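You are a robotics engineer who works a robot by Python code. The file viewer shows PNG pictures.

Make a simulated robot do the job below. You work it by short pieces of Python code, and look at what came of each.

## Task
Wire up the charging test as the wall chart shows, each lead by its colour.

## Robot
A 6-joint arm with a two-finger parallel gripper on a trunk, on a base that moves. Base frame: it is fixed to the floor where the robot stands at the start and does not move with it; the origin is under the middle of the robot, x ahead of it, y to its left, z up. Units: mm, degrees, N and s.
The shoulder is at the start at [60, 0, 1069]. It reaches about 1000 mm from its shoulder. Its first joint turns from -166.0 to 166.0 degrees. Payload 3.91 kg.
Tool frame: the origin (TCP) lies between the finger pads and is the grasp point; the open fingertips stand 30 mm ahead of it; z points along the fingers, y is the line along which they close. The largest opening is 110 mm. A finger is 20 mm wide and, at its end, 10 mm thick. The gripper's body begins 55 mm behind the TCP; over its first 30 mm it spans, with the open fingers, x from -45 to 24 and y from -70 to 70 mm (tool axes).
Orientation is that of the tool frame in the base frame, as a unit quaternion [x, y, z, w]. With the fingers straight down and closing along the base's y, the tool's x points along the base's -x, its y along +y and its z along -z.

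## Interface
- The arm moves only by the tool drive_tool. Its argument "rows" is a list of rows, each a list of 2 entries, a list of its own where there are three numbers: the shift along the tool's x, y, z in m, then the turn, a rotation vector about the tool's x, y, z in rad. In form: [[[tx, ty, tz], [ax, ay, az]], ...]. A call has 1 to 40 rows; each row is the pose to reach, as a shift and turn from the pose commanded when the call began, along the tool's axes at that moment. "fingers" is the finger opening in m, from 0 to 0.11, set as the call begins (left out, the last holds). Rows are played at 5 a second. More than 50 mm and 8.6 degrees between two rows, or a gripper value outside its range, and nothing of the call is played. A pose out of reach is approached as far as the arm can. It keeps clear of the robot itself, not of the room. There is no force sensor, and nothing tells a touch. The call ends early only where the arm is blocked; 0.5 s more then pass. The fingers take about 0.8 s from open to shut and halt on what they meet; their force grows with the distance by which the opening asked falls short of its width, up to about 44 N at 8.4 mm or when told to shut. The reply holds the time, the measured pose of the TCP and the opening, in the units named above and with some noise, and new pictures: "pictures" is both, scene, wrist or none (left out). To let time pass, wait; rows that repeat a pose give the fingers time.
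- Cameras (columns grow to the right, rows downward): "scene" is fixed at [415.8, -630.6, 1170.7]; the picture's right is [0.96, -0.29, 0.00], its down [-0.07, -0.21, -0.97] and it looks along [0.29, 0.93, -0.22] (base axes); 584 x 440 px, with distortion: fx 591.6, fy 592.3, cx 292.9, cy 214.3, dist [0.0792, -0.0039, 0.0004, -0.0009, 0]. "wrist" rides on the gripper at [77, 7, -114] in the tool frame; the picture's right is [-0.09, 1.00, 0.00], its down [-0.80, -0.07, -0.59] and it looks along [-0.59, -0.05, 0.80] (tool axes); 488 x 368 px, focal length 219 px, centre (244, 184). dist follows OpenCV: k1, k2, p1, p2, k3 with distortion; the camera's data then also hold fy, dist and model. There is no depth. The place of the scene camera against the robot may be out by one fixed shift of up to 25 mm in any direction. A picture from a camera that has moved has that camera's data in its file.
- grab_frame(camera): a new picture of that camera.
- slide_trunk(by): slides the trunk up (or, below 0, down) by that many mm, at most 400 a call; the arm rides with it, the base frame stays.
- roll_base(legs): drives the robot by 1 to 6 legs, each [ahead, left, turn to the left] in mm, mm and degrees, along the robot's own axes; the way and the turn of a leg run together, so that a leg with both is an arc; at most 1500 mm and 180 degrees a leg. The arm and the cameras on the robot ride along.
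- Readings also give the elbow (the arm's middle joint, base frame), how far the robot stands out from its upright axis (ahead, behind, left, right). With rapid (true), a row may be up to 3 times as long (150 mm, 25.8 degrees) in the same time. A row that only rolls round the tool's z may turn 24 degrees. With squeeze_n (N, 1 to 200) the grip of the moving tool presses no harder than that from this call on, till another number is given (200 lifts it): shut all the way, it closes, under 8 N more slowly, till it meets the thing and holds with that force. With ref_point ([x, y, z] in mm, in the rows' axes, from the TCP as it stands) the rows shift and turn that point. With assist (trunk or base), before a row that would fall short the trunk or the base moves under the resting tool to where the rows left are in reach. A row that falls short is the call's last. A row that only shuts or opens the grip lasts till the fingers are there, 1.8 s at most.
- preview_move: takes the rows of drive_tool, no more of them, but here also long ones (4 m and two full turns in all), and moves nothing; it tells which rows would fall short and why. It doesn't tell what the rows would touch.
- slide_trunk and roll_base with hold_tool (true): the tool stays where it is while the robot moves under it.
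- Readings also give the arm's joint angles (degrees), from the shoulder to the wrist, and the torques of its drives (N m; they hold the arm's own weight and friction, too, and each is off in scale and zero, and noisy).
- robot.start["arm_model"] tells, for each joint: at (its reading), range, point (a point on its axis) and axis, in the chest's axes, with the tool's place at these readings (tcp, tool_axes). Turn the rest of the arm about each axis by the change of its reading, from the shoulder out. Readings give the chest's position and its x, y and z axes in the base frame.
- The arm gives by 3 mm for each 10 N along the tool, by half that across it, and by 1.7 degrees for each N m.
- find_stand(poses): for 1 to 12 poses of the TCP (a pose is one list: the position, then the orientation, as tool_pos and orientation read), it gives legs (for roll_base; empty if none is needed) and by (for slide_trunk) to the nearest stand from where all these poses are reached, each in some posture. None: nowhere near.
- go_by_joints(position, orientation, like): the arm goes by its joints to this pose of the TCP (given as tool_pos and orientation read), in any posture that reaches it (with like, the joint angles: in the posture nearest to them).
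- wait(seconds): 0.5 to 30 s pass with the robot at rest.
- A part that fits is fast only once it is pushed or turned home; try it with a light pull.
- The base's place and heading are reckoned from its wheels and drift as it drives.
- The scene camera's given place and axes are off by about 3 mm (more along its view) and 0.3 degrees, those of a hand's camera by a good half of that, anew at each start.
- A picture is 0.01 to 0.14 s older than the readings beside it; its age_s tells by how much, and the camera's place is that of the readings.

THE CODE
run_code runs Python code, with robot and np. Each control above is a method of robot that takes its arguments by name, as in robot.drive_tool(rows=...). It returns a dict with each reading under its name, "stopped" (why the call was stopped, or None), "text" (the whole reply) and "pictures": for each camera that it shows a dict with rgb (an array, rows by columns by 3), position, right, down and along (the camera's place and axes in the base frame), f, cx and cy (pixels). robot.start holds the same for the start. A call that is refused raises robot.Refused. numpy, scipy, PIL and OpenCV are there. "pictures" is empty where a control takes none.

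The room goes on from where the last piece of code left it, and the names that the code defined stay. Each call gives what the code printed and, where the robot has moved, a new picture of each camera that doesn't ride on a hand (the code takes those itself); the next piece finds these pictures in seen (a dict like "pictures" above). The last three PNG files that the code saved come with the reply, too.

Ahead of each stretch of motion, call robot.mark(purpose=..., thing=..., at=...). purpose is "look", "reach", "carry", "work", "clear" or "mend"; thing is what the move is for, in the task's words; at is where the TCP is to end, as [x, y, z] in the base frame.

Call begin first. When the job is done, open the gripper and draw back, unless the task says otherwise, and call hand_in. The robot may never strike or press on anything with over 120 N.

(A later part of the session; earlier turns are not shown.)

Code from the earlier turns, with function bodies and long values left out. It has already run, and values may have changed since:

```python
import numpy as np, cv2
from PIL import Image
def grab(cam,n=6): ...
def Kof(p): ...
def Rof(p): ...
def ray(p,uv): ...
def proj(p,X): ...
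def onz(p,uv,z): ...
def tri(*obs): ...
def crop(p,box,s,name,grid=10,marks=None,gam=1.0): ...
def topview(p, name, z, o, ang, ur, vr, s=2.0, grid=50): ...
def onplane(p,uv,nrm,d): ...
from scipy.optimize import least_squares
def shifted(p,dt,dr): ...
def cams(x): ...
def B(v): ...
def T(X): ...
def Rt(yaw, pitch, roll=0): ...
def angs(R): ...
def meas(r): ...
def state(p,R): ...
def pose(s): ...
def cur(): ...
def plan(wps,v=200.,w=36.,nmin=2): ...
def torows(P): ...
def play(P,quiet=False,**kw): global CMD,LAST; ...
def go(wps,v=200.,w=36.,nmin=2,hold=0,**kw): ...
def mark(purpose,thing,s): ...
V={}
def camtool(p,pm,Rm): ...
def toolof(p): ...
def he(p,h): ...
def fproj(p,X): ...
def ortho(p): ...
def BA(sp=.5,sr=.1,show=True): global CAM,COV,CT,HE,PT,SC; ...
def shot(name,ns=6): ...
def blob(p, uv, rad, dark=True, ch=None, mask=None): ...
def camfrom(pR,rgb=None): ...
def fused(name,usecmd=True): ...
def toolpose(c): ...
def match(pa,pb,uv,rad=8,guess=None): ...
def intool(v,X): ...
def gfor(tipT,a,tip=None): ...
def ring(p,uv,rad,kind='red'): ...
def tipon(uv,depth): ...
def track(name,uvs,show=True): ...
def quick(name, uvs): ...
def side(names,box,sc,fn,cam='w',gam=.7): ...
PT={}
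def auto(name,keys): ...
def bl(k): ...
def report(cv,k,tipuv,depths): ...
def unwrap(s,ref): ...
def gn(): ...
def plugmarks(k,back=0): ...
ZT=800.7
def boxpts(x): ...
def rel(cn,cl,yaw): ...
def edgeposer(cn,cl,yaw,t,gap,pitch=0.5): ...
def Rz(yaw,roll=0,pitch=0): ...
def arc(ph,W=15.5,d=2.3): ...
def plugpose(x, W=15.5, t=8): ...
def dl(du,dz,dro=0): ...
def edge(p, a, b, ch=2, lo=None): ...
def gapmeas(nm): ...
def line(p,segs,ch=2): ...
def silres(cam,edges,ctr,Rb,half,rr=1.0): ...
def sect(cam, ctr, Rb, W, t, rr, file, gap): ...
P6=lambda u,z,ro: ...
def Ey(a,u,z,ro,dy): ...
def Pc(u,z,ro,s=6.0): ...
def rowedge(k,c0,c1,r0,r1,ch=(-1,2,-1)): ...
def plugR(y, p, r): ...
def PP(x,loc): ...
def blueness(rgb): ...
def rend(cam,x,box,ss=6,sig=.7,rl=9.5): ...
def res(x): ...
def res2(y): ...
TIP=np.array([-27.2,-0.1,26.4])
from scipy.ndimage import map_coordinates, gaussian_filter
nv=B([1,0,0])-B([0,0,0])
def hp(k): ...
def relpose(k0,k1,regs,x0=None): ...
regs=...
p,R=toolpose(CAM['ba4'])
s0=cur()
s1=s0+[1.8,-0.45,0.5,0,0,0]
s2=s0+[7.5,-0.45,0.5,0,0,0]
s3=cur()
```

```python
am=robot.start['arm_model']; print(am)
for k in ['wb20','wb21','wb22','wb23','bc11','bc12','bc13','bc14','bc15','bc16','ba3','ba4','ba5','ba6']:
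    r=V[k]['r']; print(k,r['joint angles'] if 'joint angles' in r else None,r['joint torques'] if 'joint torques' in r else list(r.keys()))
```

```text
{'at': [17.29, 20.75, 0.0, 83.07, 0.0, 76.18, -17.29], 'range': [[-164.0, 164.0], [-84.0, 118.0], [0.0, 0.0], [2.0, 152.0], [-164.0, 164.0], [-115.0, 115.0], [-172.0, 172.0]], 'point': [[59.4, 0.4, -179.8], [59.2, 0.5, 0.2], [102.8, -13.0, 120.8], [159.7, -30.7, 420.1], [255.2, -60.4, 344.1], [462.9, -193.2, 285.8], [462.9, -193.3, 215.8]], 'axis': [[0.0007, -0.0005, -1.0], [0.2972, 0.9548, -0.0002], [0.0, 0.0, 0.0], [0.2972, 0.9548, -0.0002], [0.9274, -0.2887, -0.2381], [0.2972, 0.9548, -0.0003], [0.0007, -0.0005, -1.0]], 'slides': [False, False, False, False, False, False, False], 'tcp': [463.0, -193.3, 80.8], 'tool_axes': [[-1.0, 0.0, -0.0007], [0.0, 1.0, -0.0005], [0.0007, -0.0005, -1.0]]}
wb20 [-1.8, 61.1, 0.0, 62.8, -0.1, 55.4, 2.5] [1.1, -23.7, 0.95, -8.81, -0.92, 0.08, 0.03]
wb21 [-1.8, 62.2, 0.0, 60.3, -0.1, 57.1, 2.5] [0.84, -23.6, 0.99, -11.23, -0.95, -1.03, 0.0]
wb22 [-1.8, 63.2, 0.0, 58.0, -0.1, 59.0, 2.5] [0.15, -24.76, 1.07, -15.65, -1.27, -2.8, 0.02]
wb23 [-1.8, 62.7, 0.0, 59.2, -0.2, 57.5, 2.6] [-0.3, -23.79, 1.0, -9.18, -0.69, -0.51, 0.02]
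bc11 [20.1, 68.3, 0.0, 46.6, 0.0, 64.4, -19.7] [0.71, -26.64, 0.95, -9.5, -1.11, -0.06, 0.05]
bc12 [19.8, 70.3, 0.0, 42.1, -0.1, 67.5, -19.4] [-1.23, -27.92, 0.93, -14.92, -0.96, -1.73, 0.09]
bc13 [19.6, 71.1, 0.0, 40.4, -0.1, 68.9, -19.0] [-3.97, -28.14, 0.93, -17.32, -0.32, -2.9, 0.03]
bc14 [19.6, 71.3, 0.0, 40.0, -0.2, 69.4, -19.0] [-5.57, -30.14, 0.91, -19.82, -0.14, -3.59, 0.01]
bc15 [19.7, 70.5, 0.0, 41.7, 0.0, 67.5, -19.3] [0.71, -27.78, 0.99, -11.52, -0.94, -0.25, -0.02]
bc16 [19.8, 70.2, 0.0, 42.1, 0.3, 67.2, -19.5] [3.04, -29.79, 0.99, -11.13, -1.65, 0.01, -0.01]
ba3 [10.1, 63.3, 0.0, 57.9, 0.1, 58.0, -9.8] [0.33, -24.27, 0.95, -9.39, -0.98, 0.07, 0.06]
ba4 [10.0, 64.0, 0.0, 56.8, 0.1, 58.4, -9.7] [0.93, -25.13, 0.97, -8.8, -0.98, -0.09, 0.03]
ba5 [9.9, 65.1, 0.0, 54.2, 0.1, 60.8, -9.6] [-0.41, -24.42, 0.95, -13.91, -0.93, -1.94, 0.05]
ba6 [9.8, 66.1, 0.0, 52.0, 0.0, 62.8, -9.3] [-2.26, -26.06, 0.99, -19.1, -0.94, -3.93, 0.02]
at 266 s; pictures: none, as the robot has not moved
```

```python
s3=cur(); s3[0]+=2.5; s3[4]-=0.3
r=go([s3],v=10)
w,s=shot('ba7'); print(r['joint torques'])
side(['ba6','ba7'],(226,160,264,200),18,'a.png',gam=.55)
for k in('ba6','ba7'): print(rowedge(k,242,246,183,188,(1,1,1)),rowedge(k,243,250,174,180,(0,0,1)))
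```

```text
t 266.0 cmd [ 853.3  -197.77  842.11    0.05    0.2     0.2 ] meas-cmd [-10.5   -2.54   1.9    0.04  -1.23  -0.1 ] w 14.6 stop None
camera says [ 842.08 -200.68  844.92    0.01   -1.03    0.17] minus cmd [-11.22  -2.91   2.81  -0.04  -1.23  -0.03]
[-3.54, -25.48, 0.99, -20.08, -0.76, -4.85, 0.03]
186.19301798153248 176.67506532288166
186.18823058446756 176.6740412979351
at 266 s; pictures: scene, a.png
```

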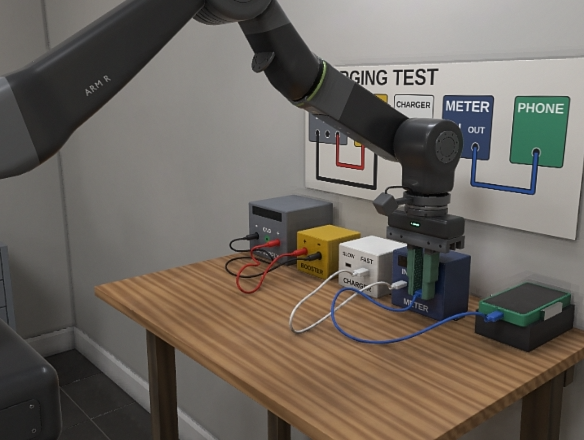

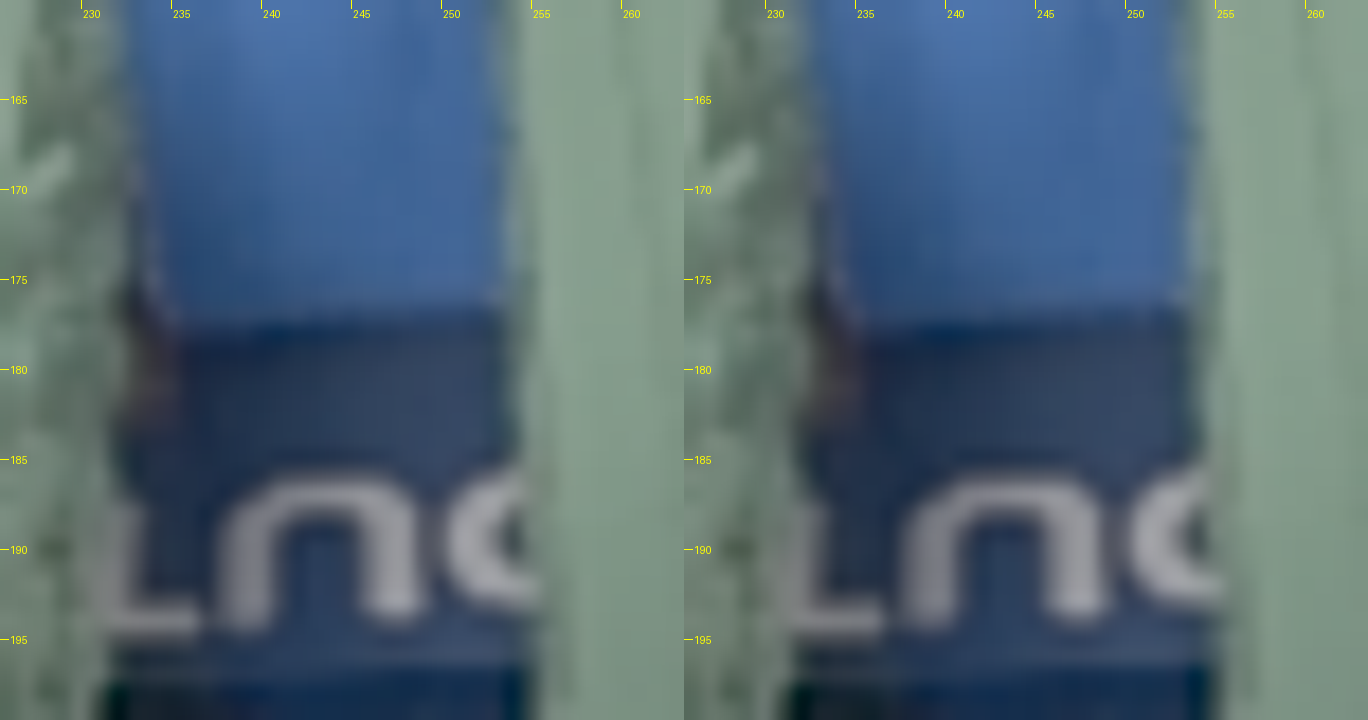

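```python
s4=cur(); s4[0]=841.4; s4[2]+=0.6
r=go([s4],v=18)
w,s=shot('ba8'); print(r['joint torques'])
side(['ba7','ba8'],(226,160,264,200),18,'a.png',gam=.55)
for k in('ba7','ba8'): print(rowedge(k,242,246,183,189,(1,1,1)),rowedge(k,243,250,174,180,(0,0,1)))
```

```text
t 267.1 cmd [ 841.4  -197.77  842.71    0.05    0.2     0.2 ] meas-cmd [ 0.09 -2.46  0.79  0.02  0.27 -0.18] w 14.6 stop None
camera says [ 842.73 -199.2   844.2     0.12    0.44    0.04] minus cmd [ 1.33 -1.44  1.49  0.07  0.24 -0.16]
[1.26, -23.27, 0.98, -7.78, -0.83, 0.41, 0.04]
186.69528487229863 176.6740412979351
187.01738205037248 177.33544805709755
at 267 s; pictures: scene, a.png
```

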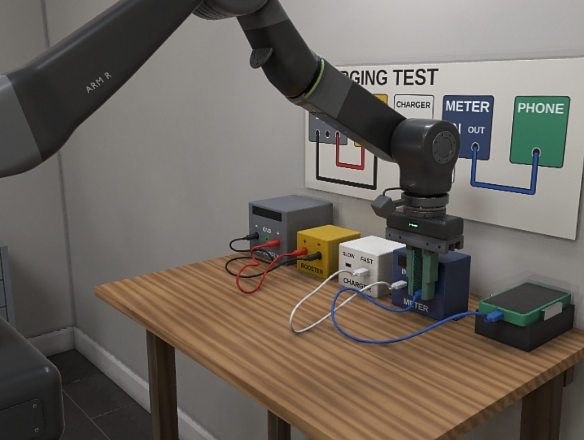

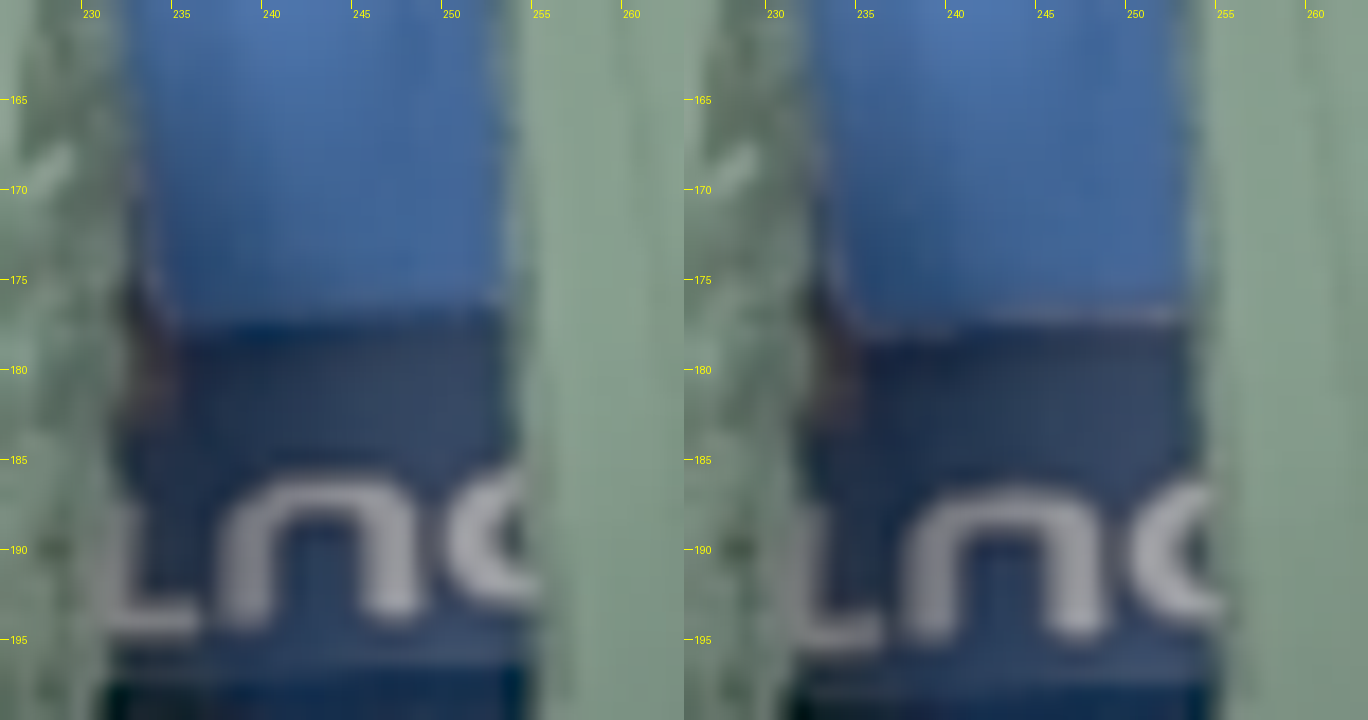

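```python
V['ba8']['w']=grab('wrist',20)
CAM['ba8']=relpose('ba3','ba8',regs); print(intool('ba8',PT['out']))
w={**CAM['ba8'],'rgb':V['ba8']['w']['rgb']}
def model(k,L,W,H):
    c=T(PT[k]); return [B(c+[-a,b*W/2,H/2]) for a in(0,L) for b in(1,-1)]+[B(c+[-L,b*W/2,-H/2]) for b in(1,-1)]
ims=[]
for k,d in [('ph',(25,11.6,7.7)),('out',(25,15.5,8.3)),('in',(25,11.6,7.7)),('fast',(25,15.5,8.3))]:
    uv=proj(w,model(k,*d)); c=uv.mean(0).astype(int); print(k,T(PT[k]),np.round(uv,1).tolist())
    ims.append(crop(w,(c[0]-22,c[1]-24,c[0]+22,c[1]+34),16,'tmp.jpg',grid=5,marks=uv,gam=.8))
Image.fromarray(np.hstack([np.array(i) for i in ims[:2]])).save('a.png')
Image.fromarray(np.hstack([np.array(i) for i in ims[2:]])).save('b.png')
```

```text
ba8 [ 842.26 -199.89  844.68    0.08    0.63    0.19] rms 2.059963546560789
[-19.98   0.15  27.35]
ph [ 861.88 -322.34  844.25] [[98.0, 188.2], [84.0, 189.2], [81.3, 161.2], [65.9, 162.4], [87.3, 155.9], [72.5, 157.1]]
out [ 862.25 -199.72  844.55] [[254.7, 177.5], [234.6, 179.0], [252.7, 148.4], [230.6, 150.2], [252.2, 143.0], [231.1, 144.7]]
in [ 862.44 -151.57  844.33] [[315.4, 172.9], [300.0, 174.0], [319.4, 143.0], [302.5, 144.4], [316.4, 138.2], [300.1, 139.5]]
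fast [862.48 -68.   844.78] [[432.7, 164.9], [411.1, 166.5], [448.9, 133.3], [424.9, 135.2], [439.9, 128.3], [417.1, 130.2]]
at 267 s; pictures: a.png, b.png
```

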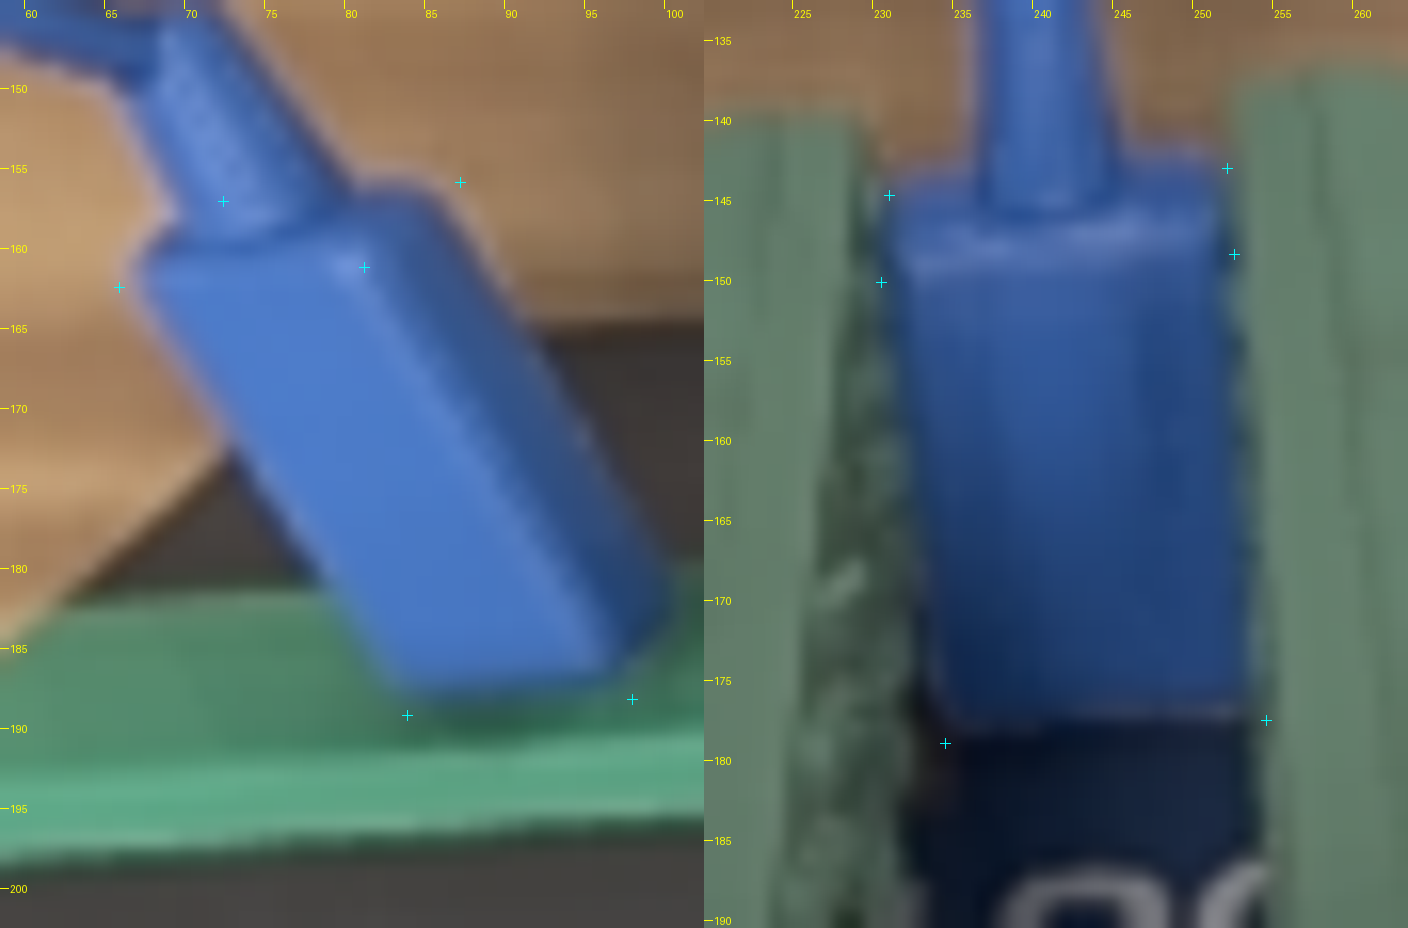

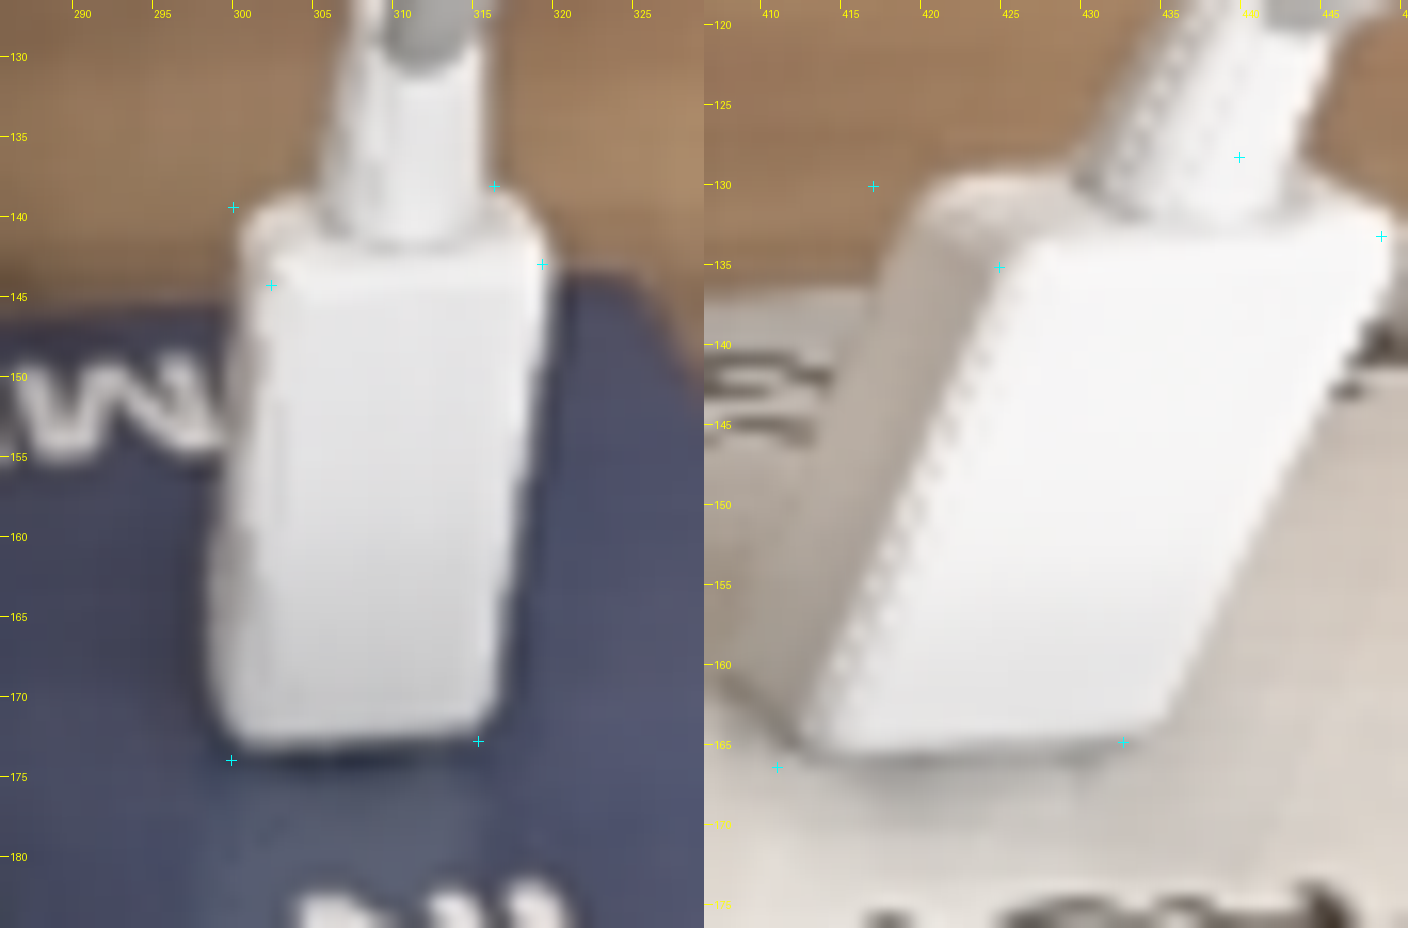

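```python
s3=cur(); s3[0]=849.5; s3[4]=-0.2
s4=s3.copy(); s4[0]=844.8; s4[4]=-0.4
r=go([s3],v=16,hold=1,quiet=True); print(r['joint torques'])
r=go([s4],v=16)
w,s=shot('ba9'); print(r['joint torques'])
side(['ba7','ba8','ba9'],(228,165,258,200),16,'a.png',gam=.55)
for k in('ba7','ba8','ba9'): print(rowedge(k,242,246,183,188,(1,1,1)),rowedge(k,243,250,174,180,(0,0,1)))
```

```text
[-1.65, -25.46, 0.94, -16.56, -0.9, -3.14, 0.06]
t 268.9 cmd [ 844.8  -197.77  842.71    0.05   -0.4     0.2 ] meas-cmd [-2.09 -1.43 -0.21 -0.21 -0.32 -0.28] w 14.6 stop None
camera says [ 843.51 -199.49  844.18   -0.21   -0.85   -0.07] minus cmd [-1.29 -1.73  1.47 -0.26 -0.45 -0.27]
[-1.14, -25.6, 1.0, -10.76, -0.76, -0.65, 0.01]
186.18823058446756 176.6740412979351
186.46096654275092 177.32929956723834
186.1858739026337 176.71467098166127
at 269 s; pictures: scene, a.png
```

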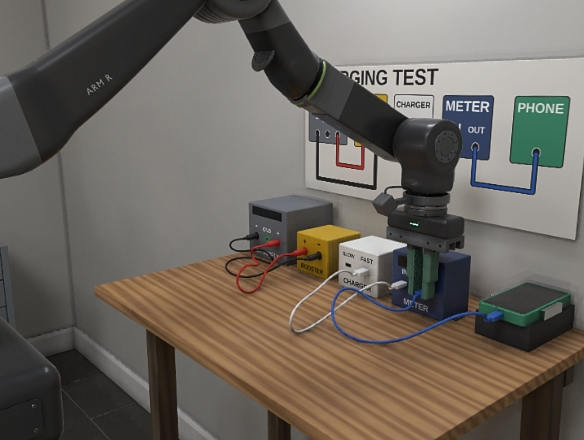

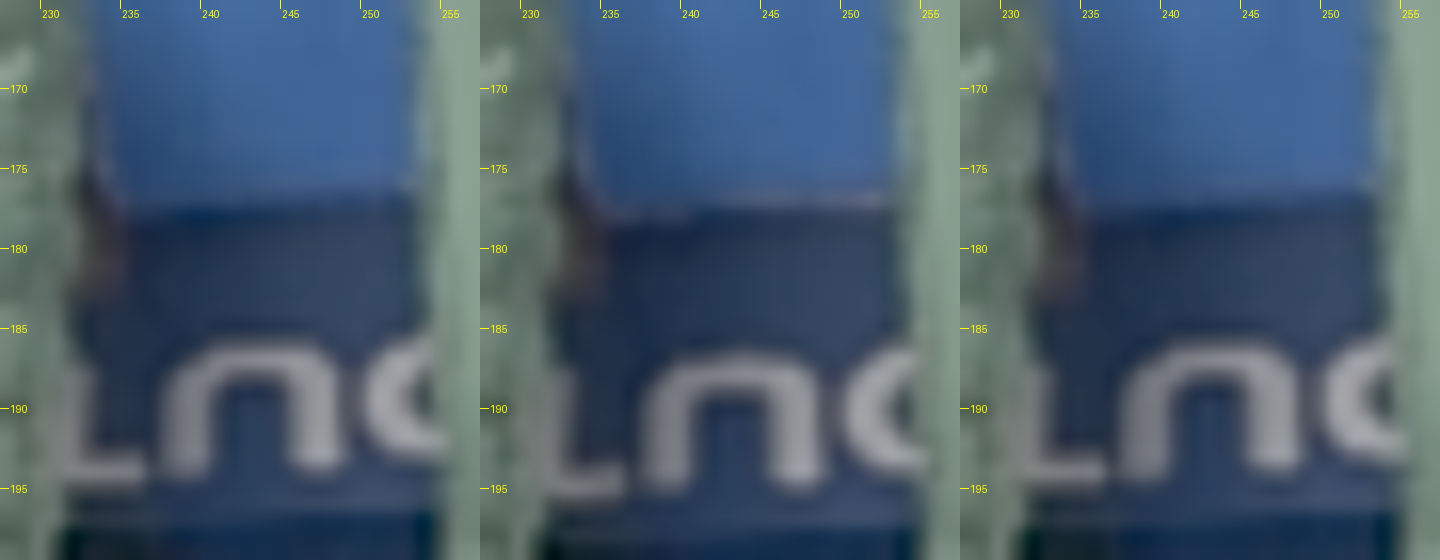

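```python
s0=cur()
end=np.array([790,-198,965,0,0,0])
mark('clear','blue lead, USB-A plug in METER OUT',end)
play([pose(s0+[-0.6,0,0,0,0,0])]*3,fingers=27)
w,s=shot('ba10',ns=2)
go([s0+[-2,0,30,0,0,0],[825,-198,915,0,0,0],end],v=130)
w,s=shot('end',ns=16)
side(['ba9','ba10'],(222,130,266,200),12,'c.png',gam=.6)
crop(s,(215,185,584,360),4,'a.png',grid=0,gam=.85)
crop(w,(0,0,488,230),3,'b.png',grid=0)
```

```text
t 270.1 cmd [ 844.2  -197.77  842.71    0.05   -0.4     0.2 ] meas-cmd [-2.17 -2.1  -0.41 -0.1  -0.21 -0.31] w 26.7 stop None
camera says [ 843.06 -200.61  844.37    0.04   -0.62    0.  ] minus cmd [-1.14 -2.84  1.66 -0.01 -0.22 -0.2 ]
t 271.9 cmd [ 790. -198.  965.   -0.   -0.    0.] meas-cmd [-2.5  -2.79  0.2  -0.05 -0.21 -0.43] w 26.7 stop None
camera says [ 789.66 -199.07  968.17   -0.01   -0.12   -0.22] minus cmd [-0.34 -1.07  3.17 -0.01 -0.12 -0.22]
at 272 s; pictures: scene, c.png, a.png, b.png
```

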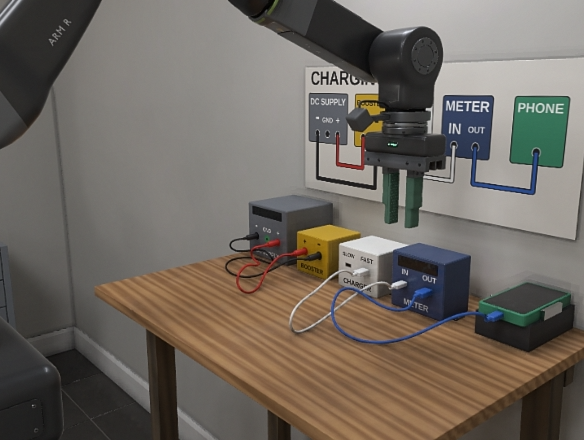

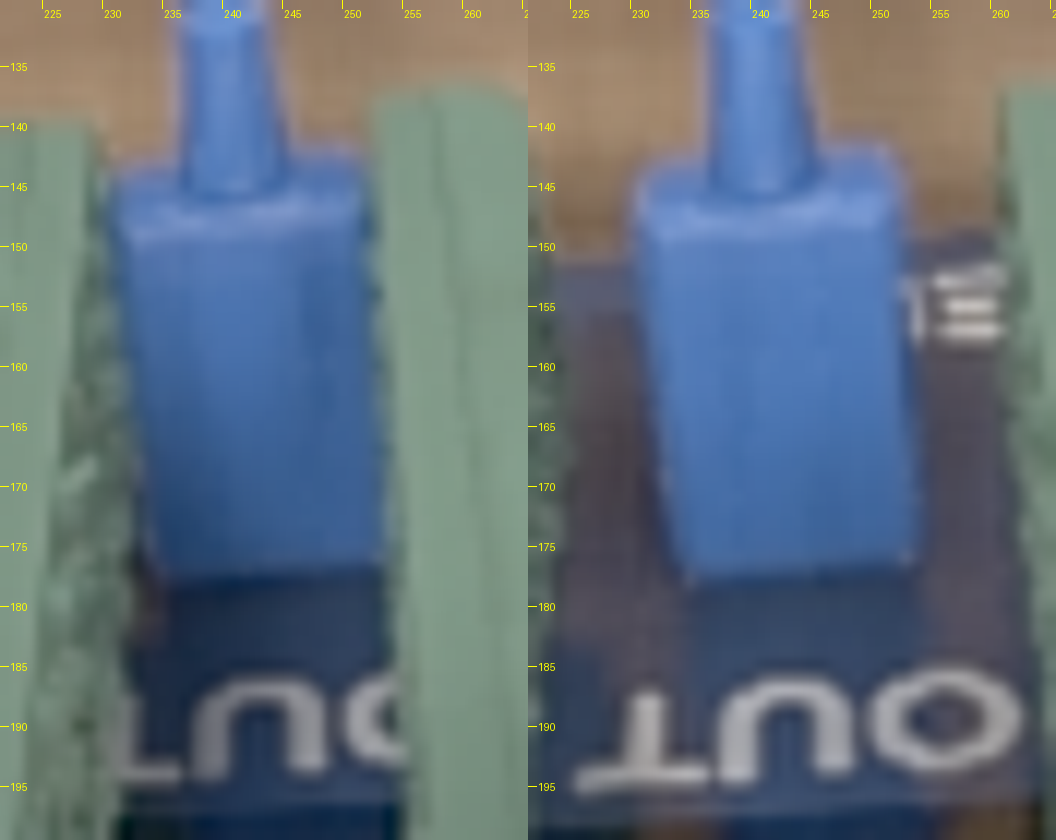

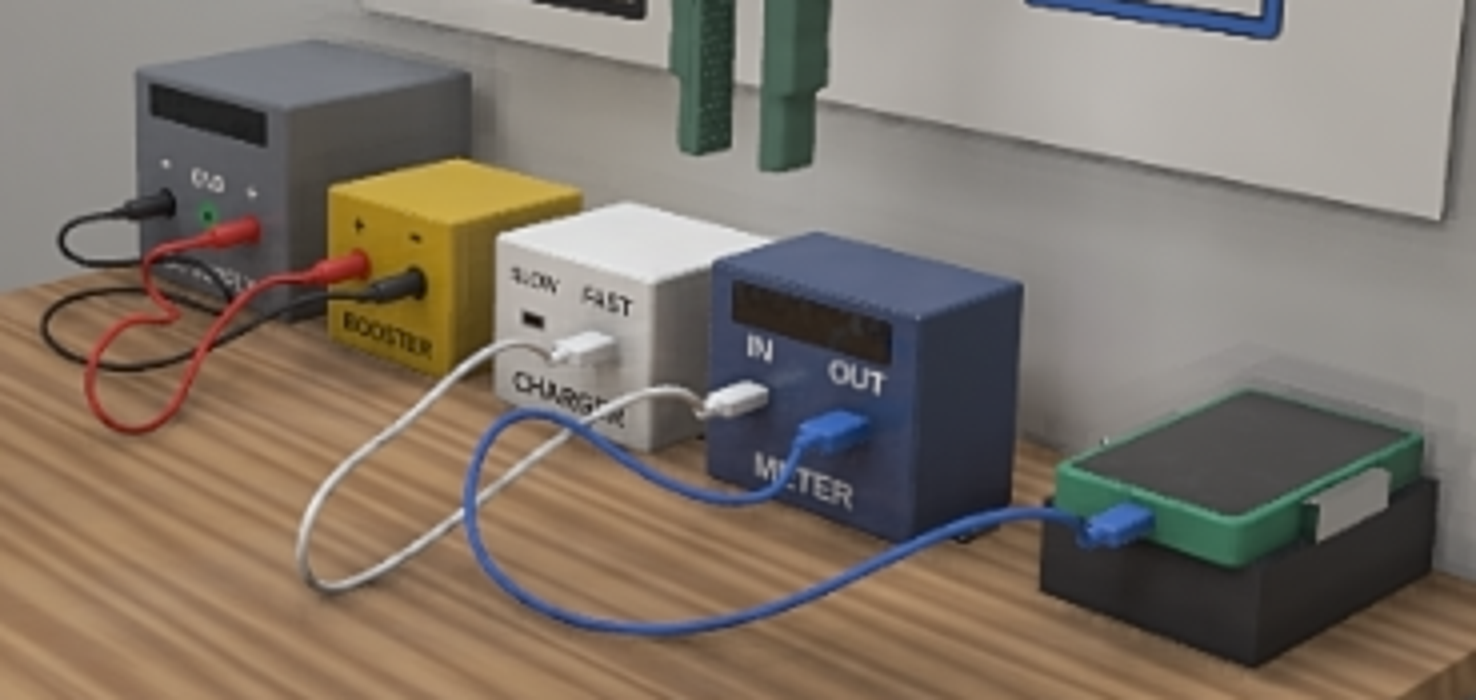

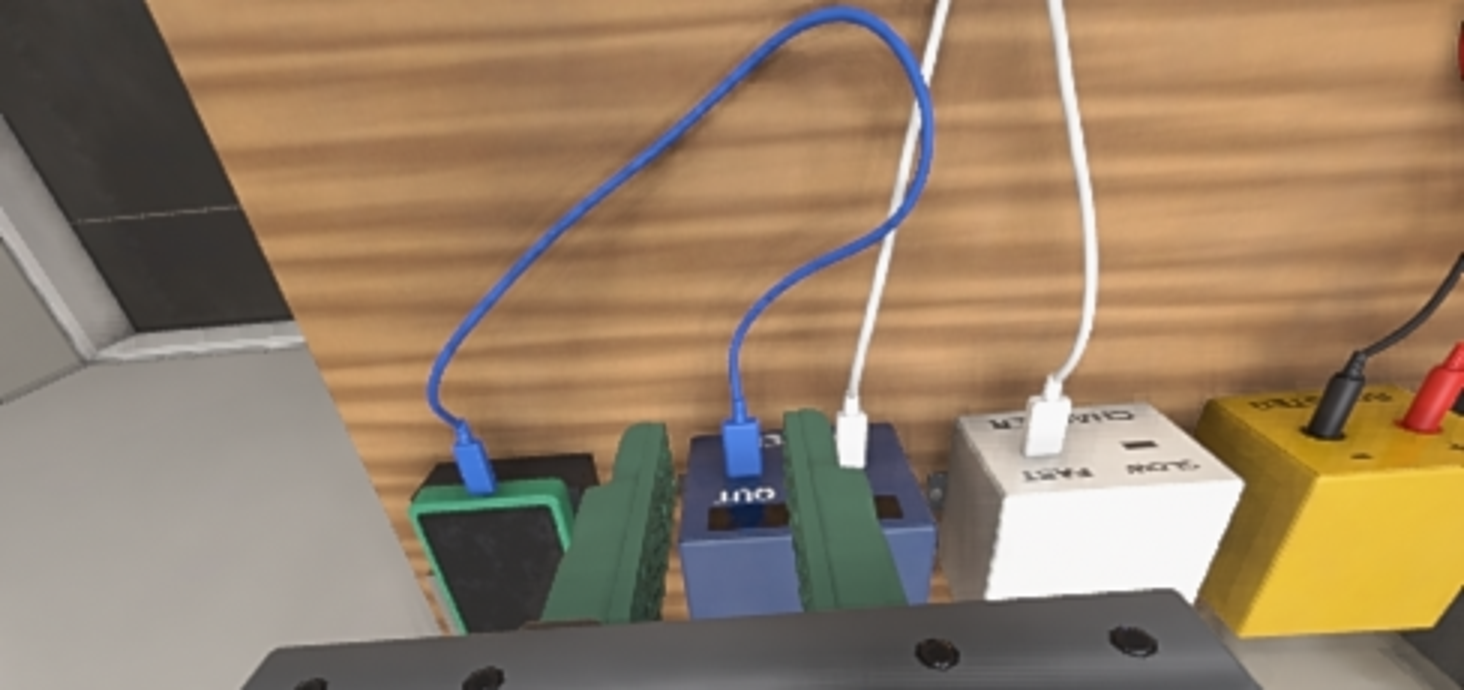

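```python
crop(V['ba0']['s'],(300,55,584,240),5,'a.png',grid=0)
a=crop(V['b0']['s'],(222,218,420,300),7,'tmp.jpg',grid=0,gam=.8); b=crop(V['end']['s'],(222,218,420,300),7,'tmp.jpg',grid=0,gam=.8)
Image.fromarray(np.vstack([np.array(a),np.array(b)])).save('b.png')
```

```text
at 272 s; pictures: a.png, b.png
```

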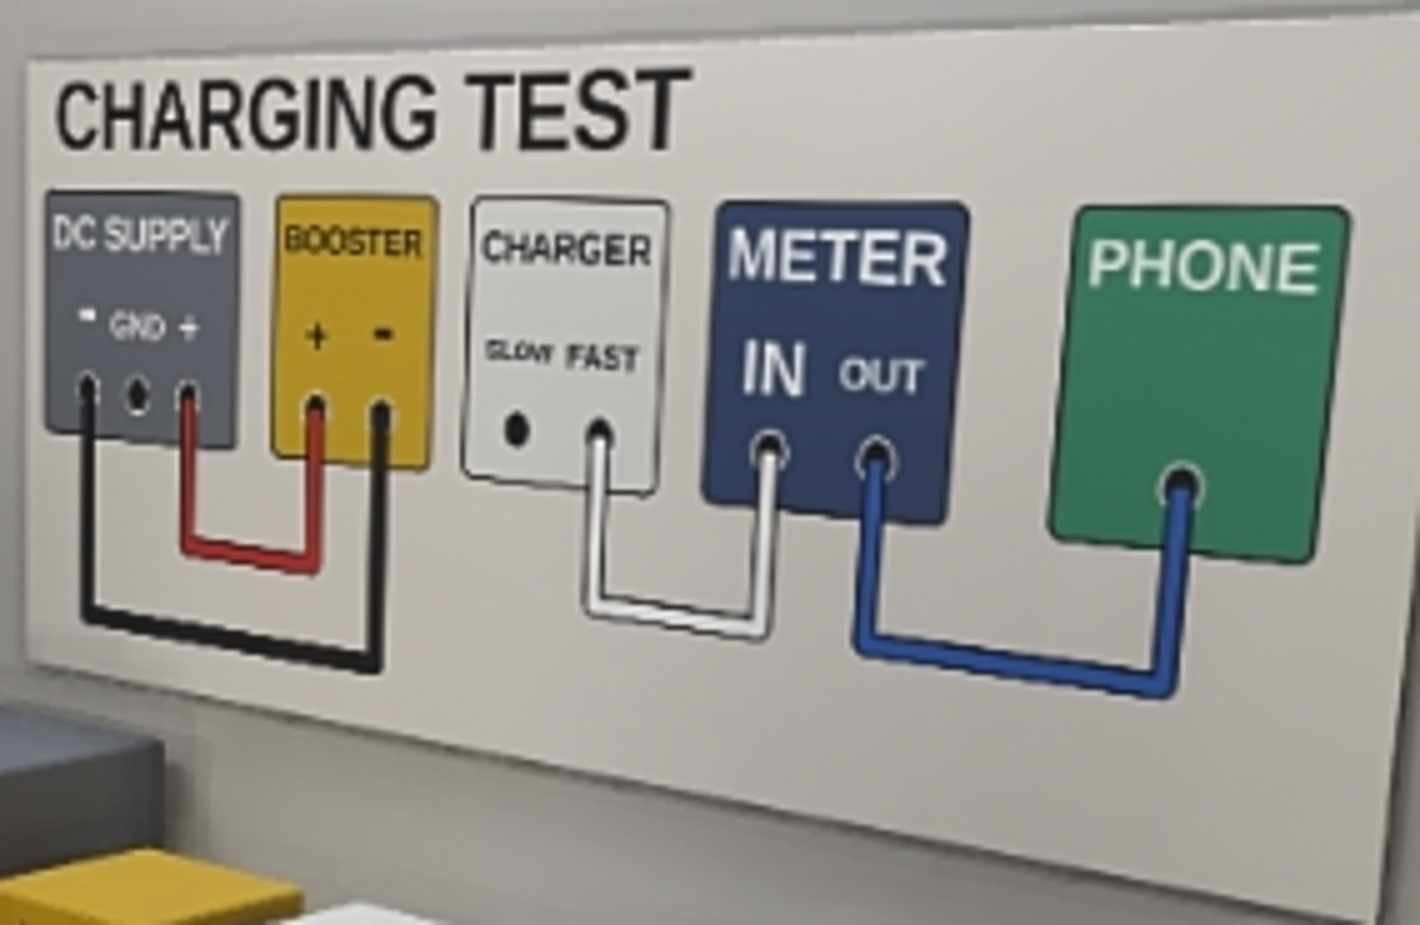

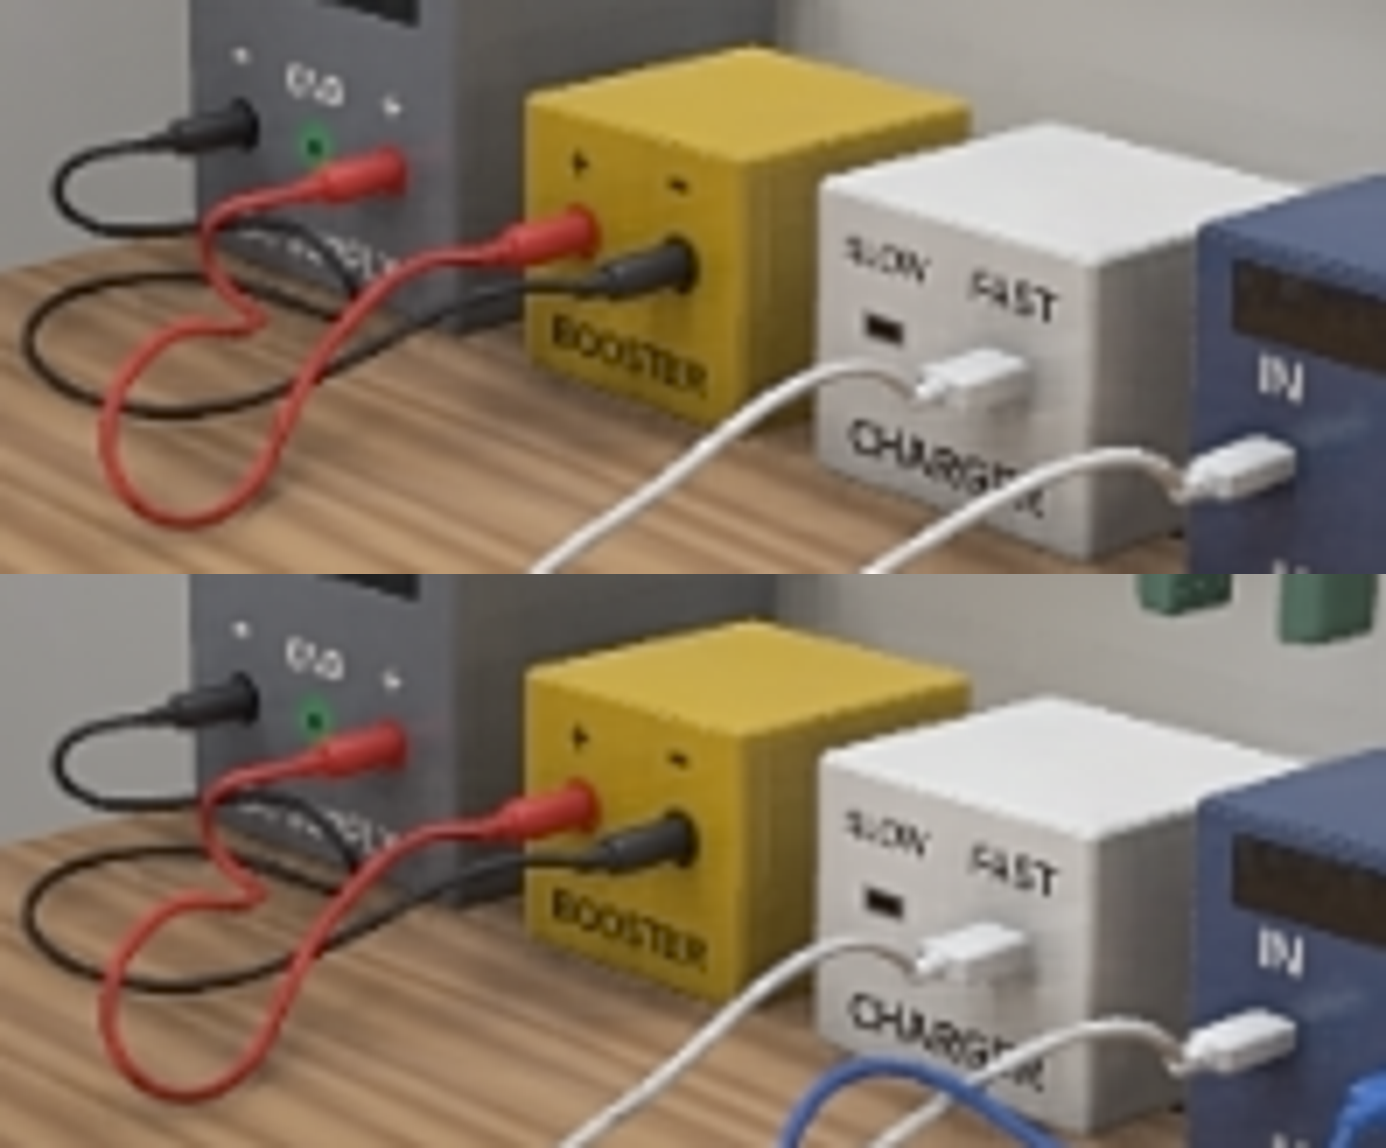

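Request:
hand_in()

```text
Handed in.
```

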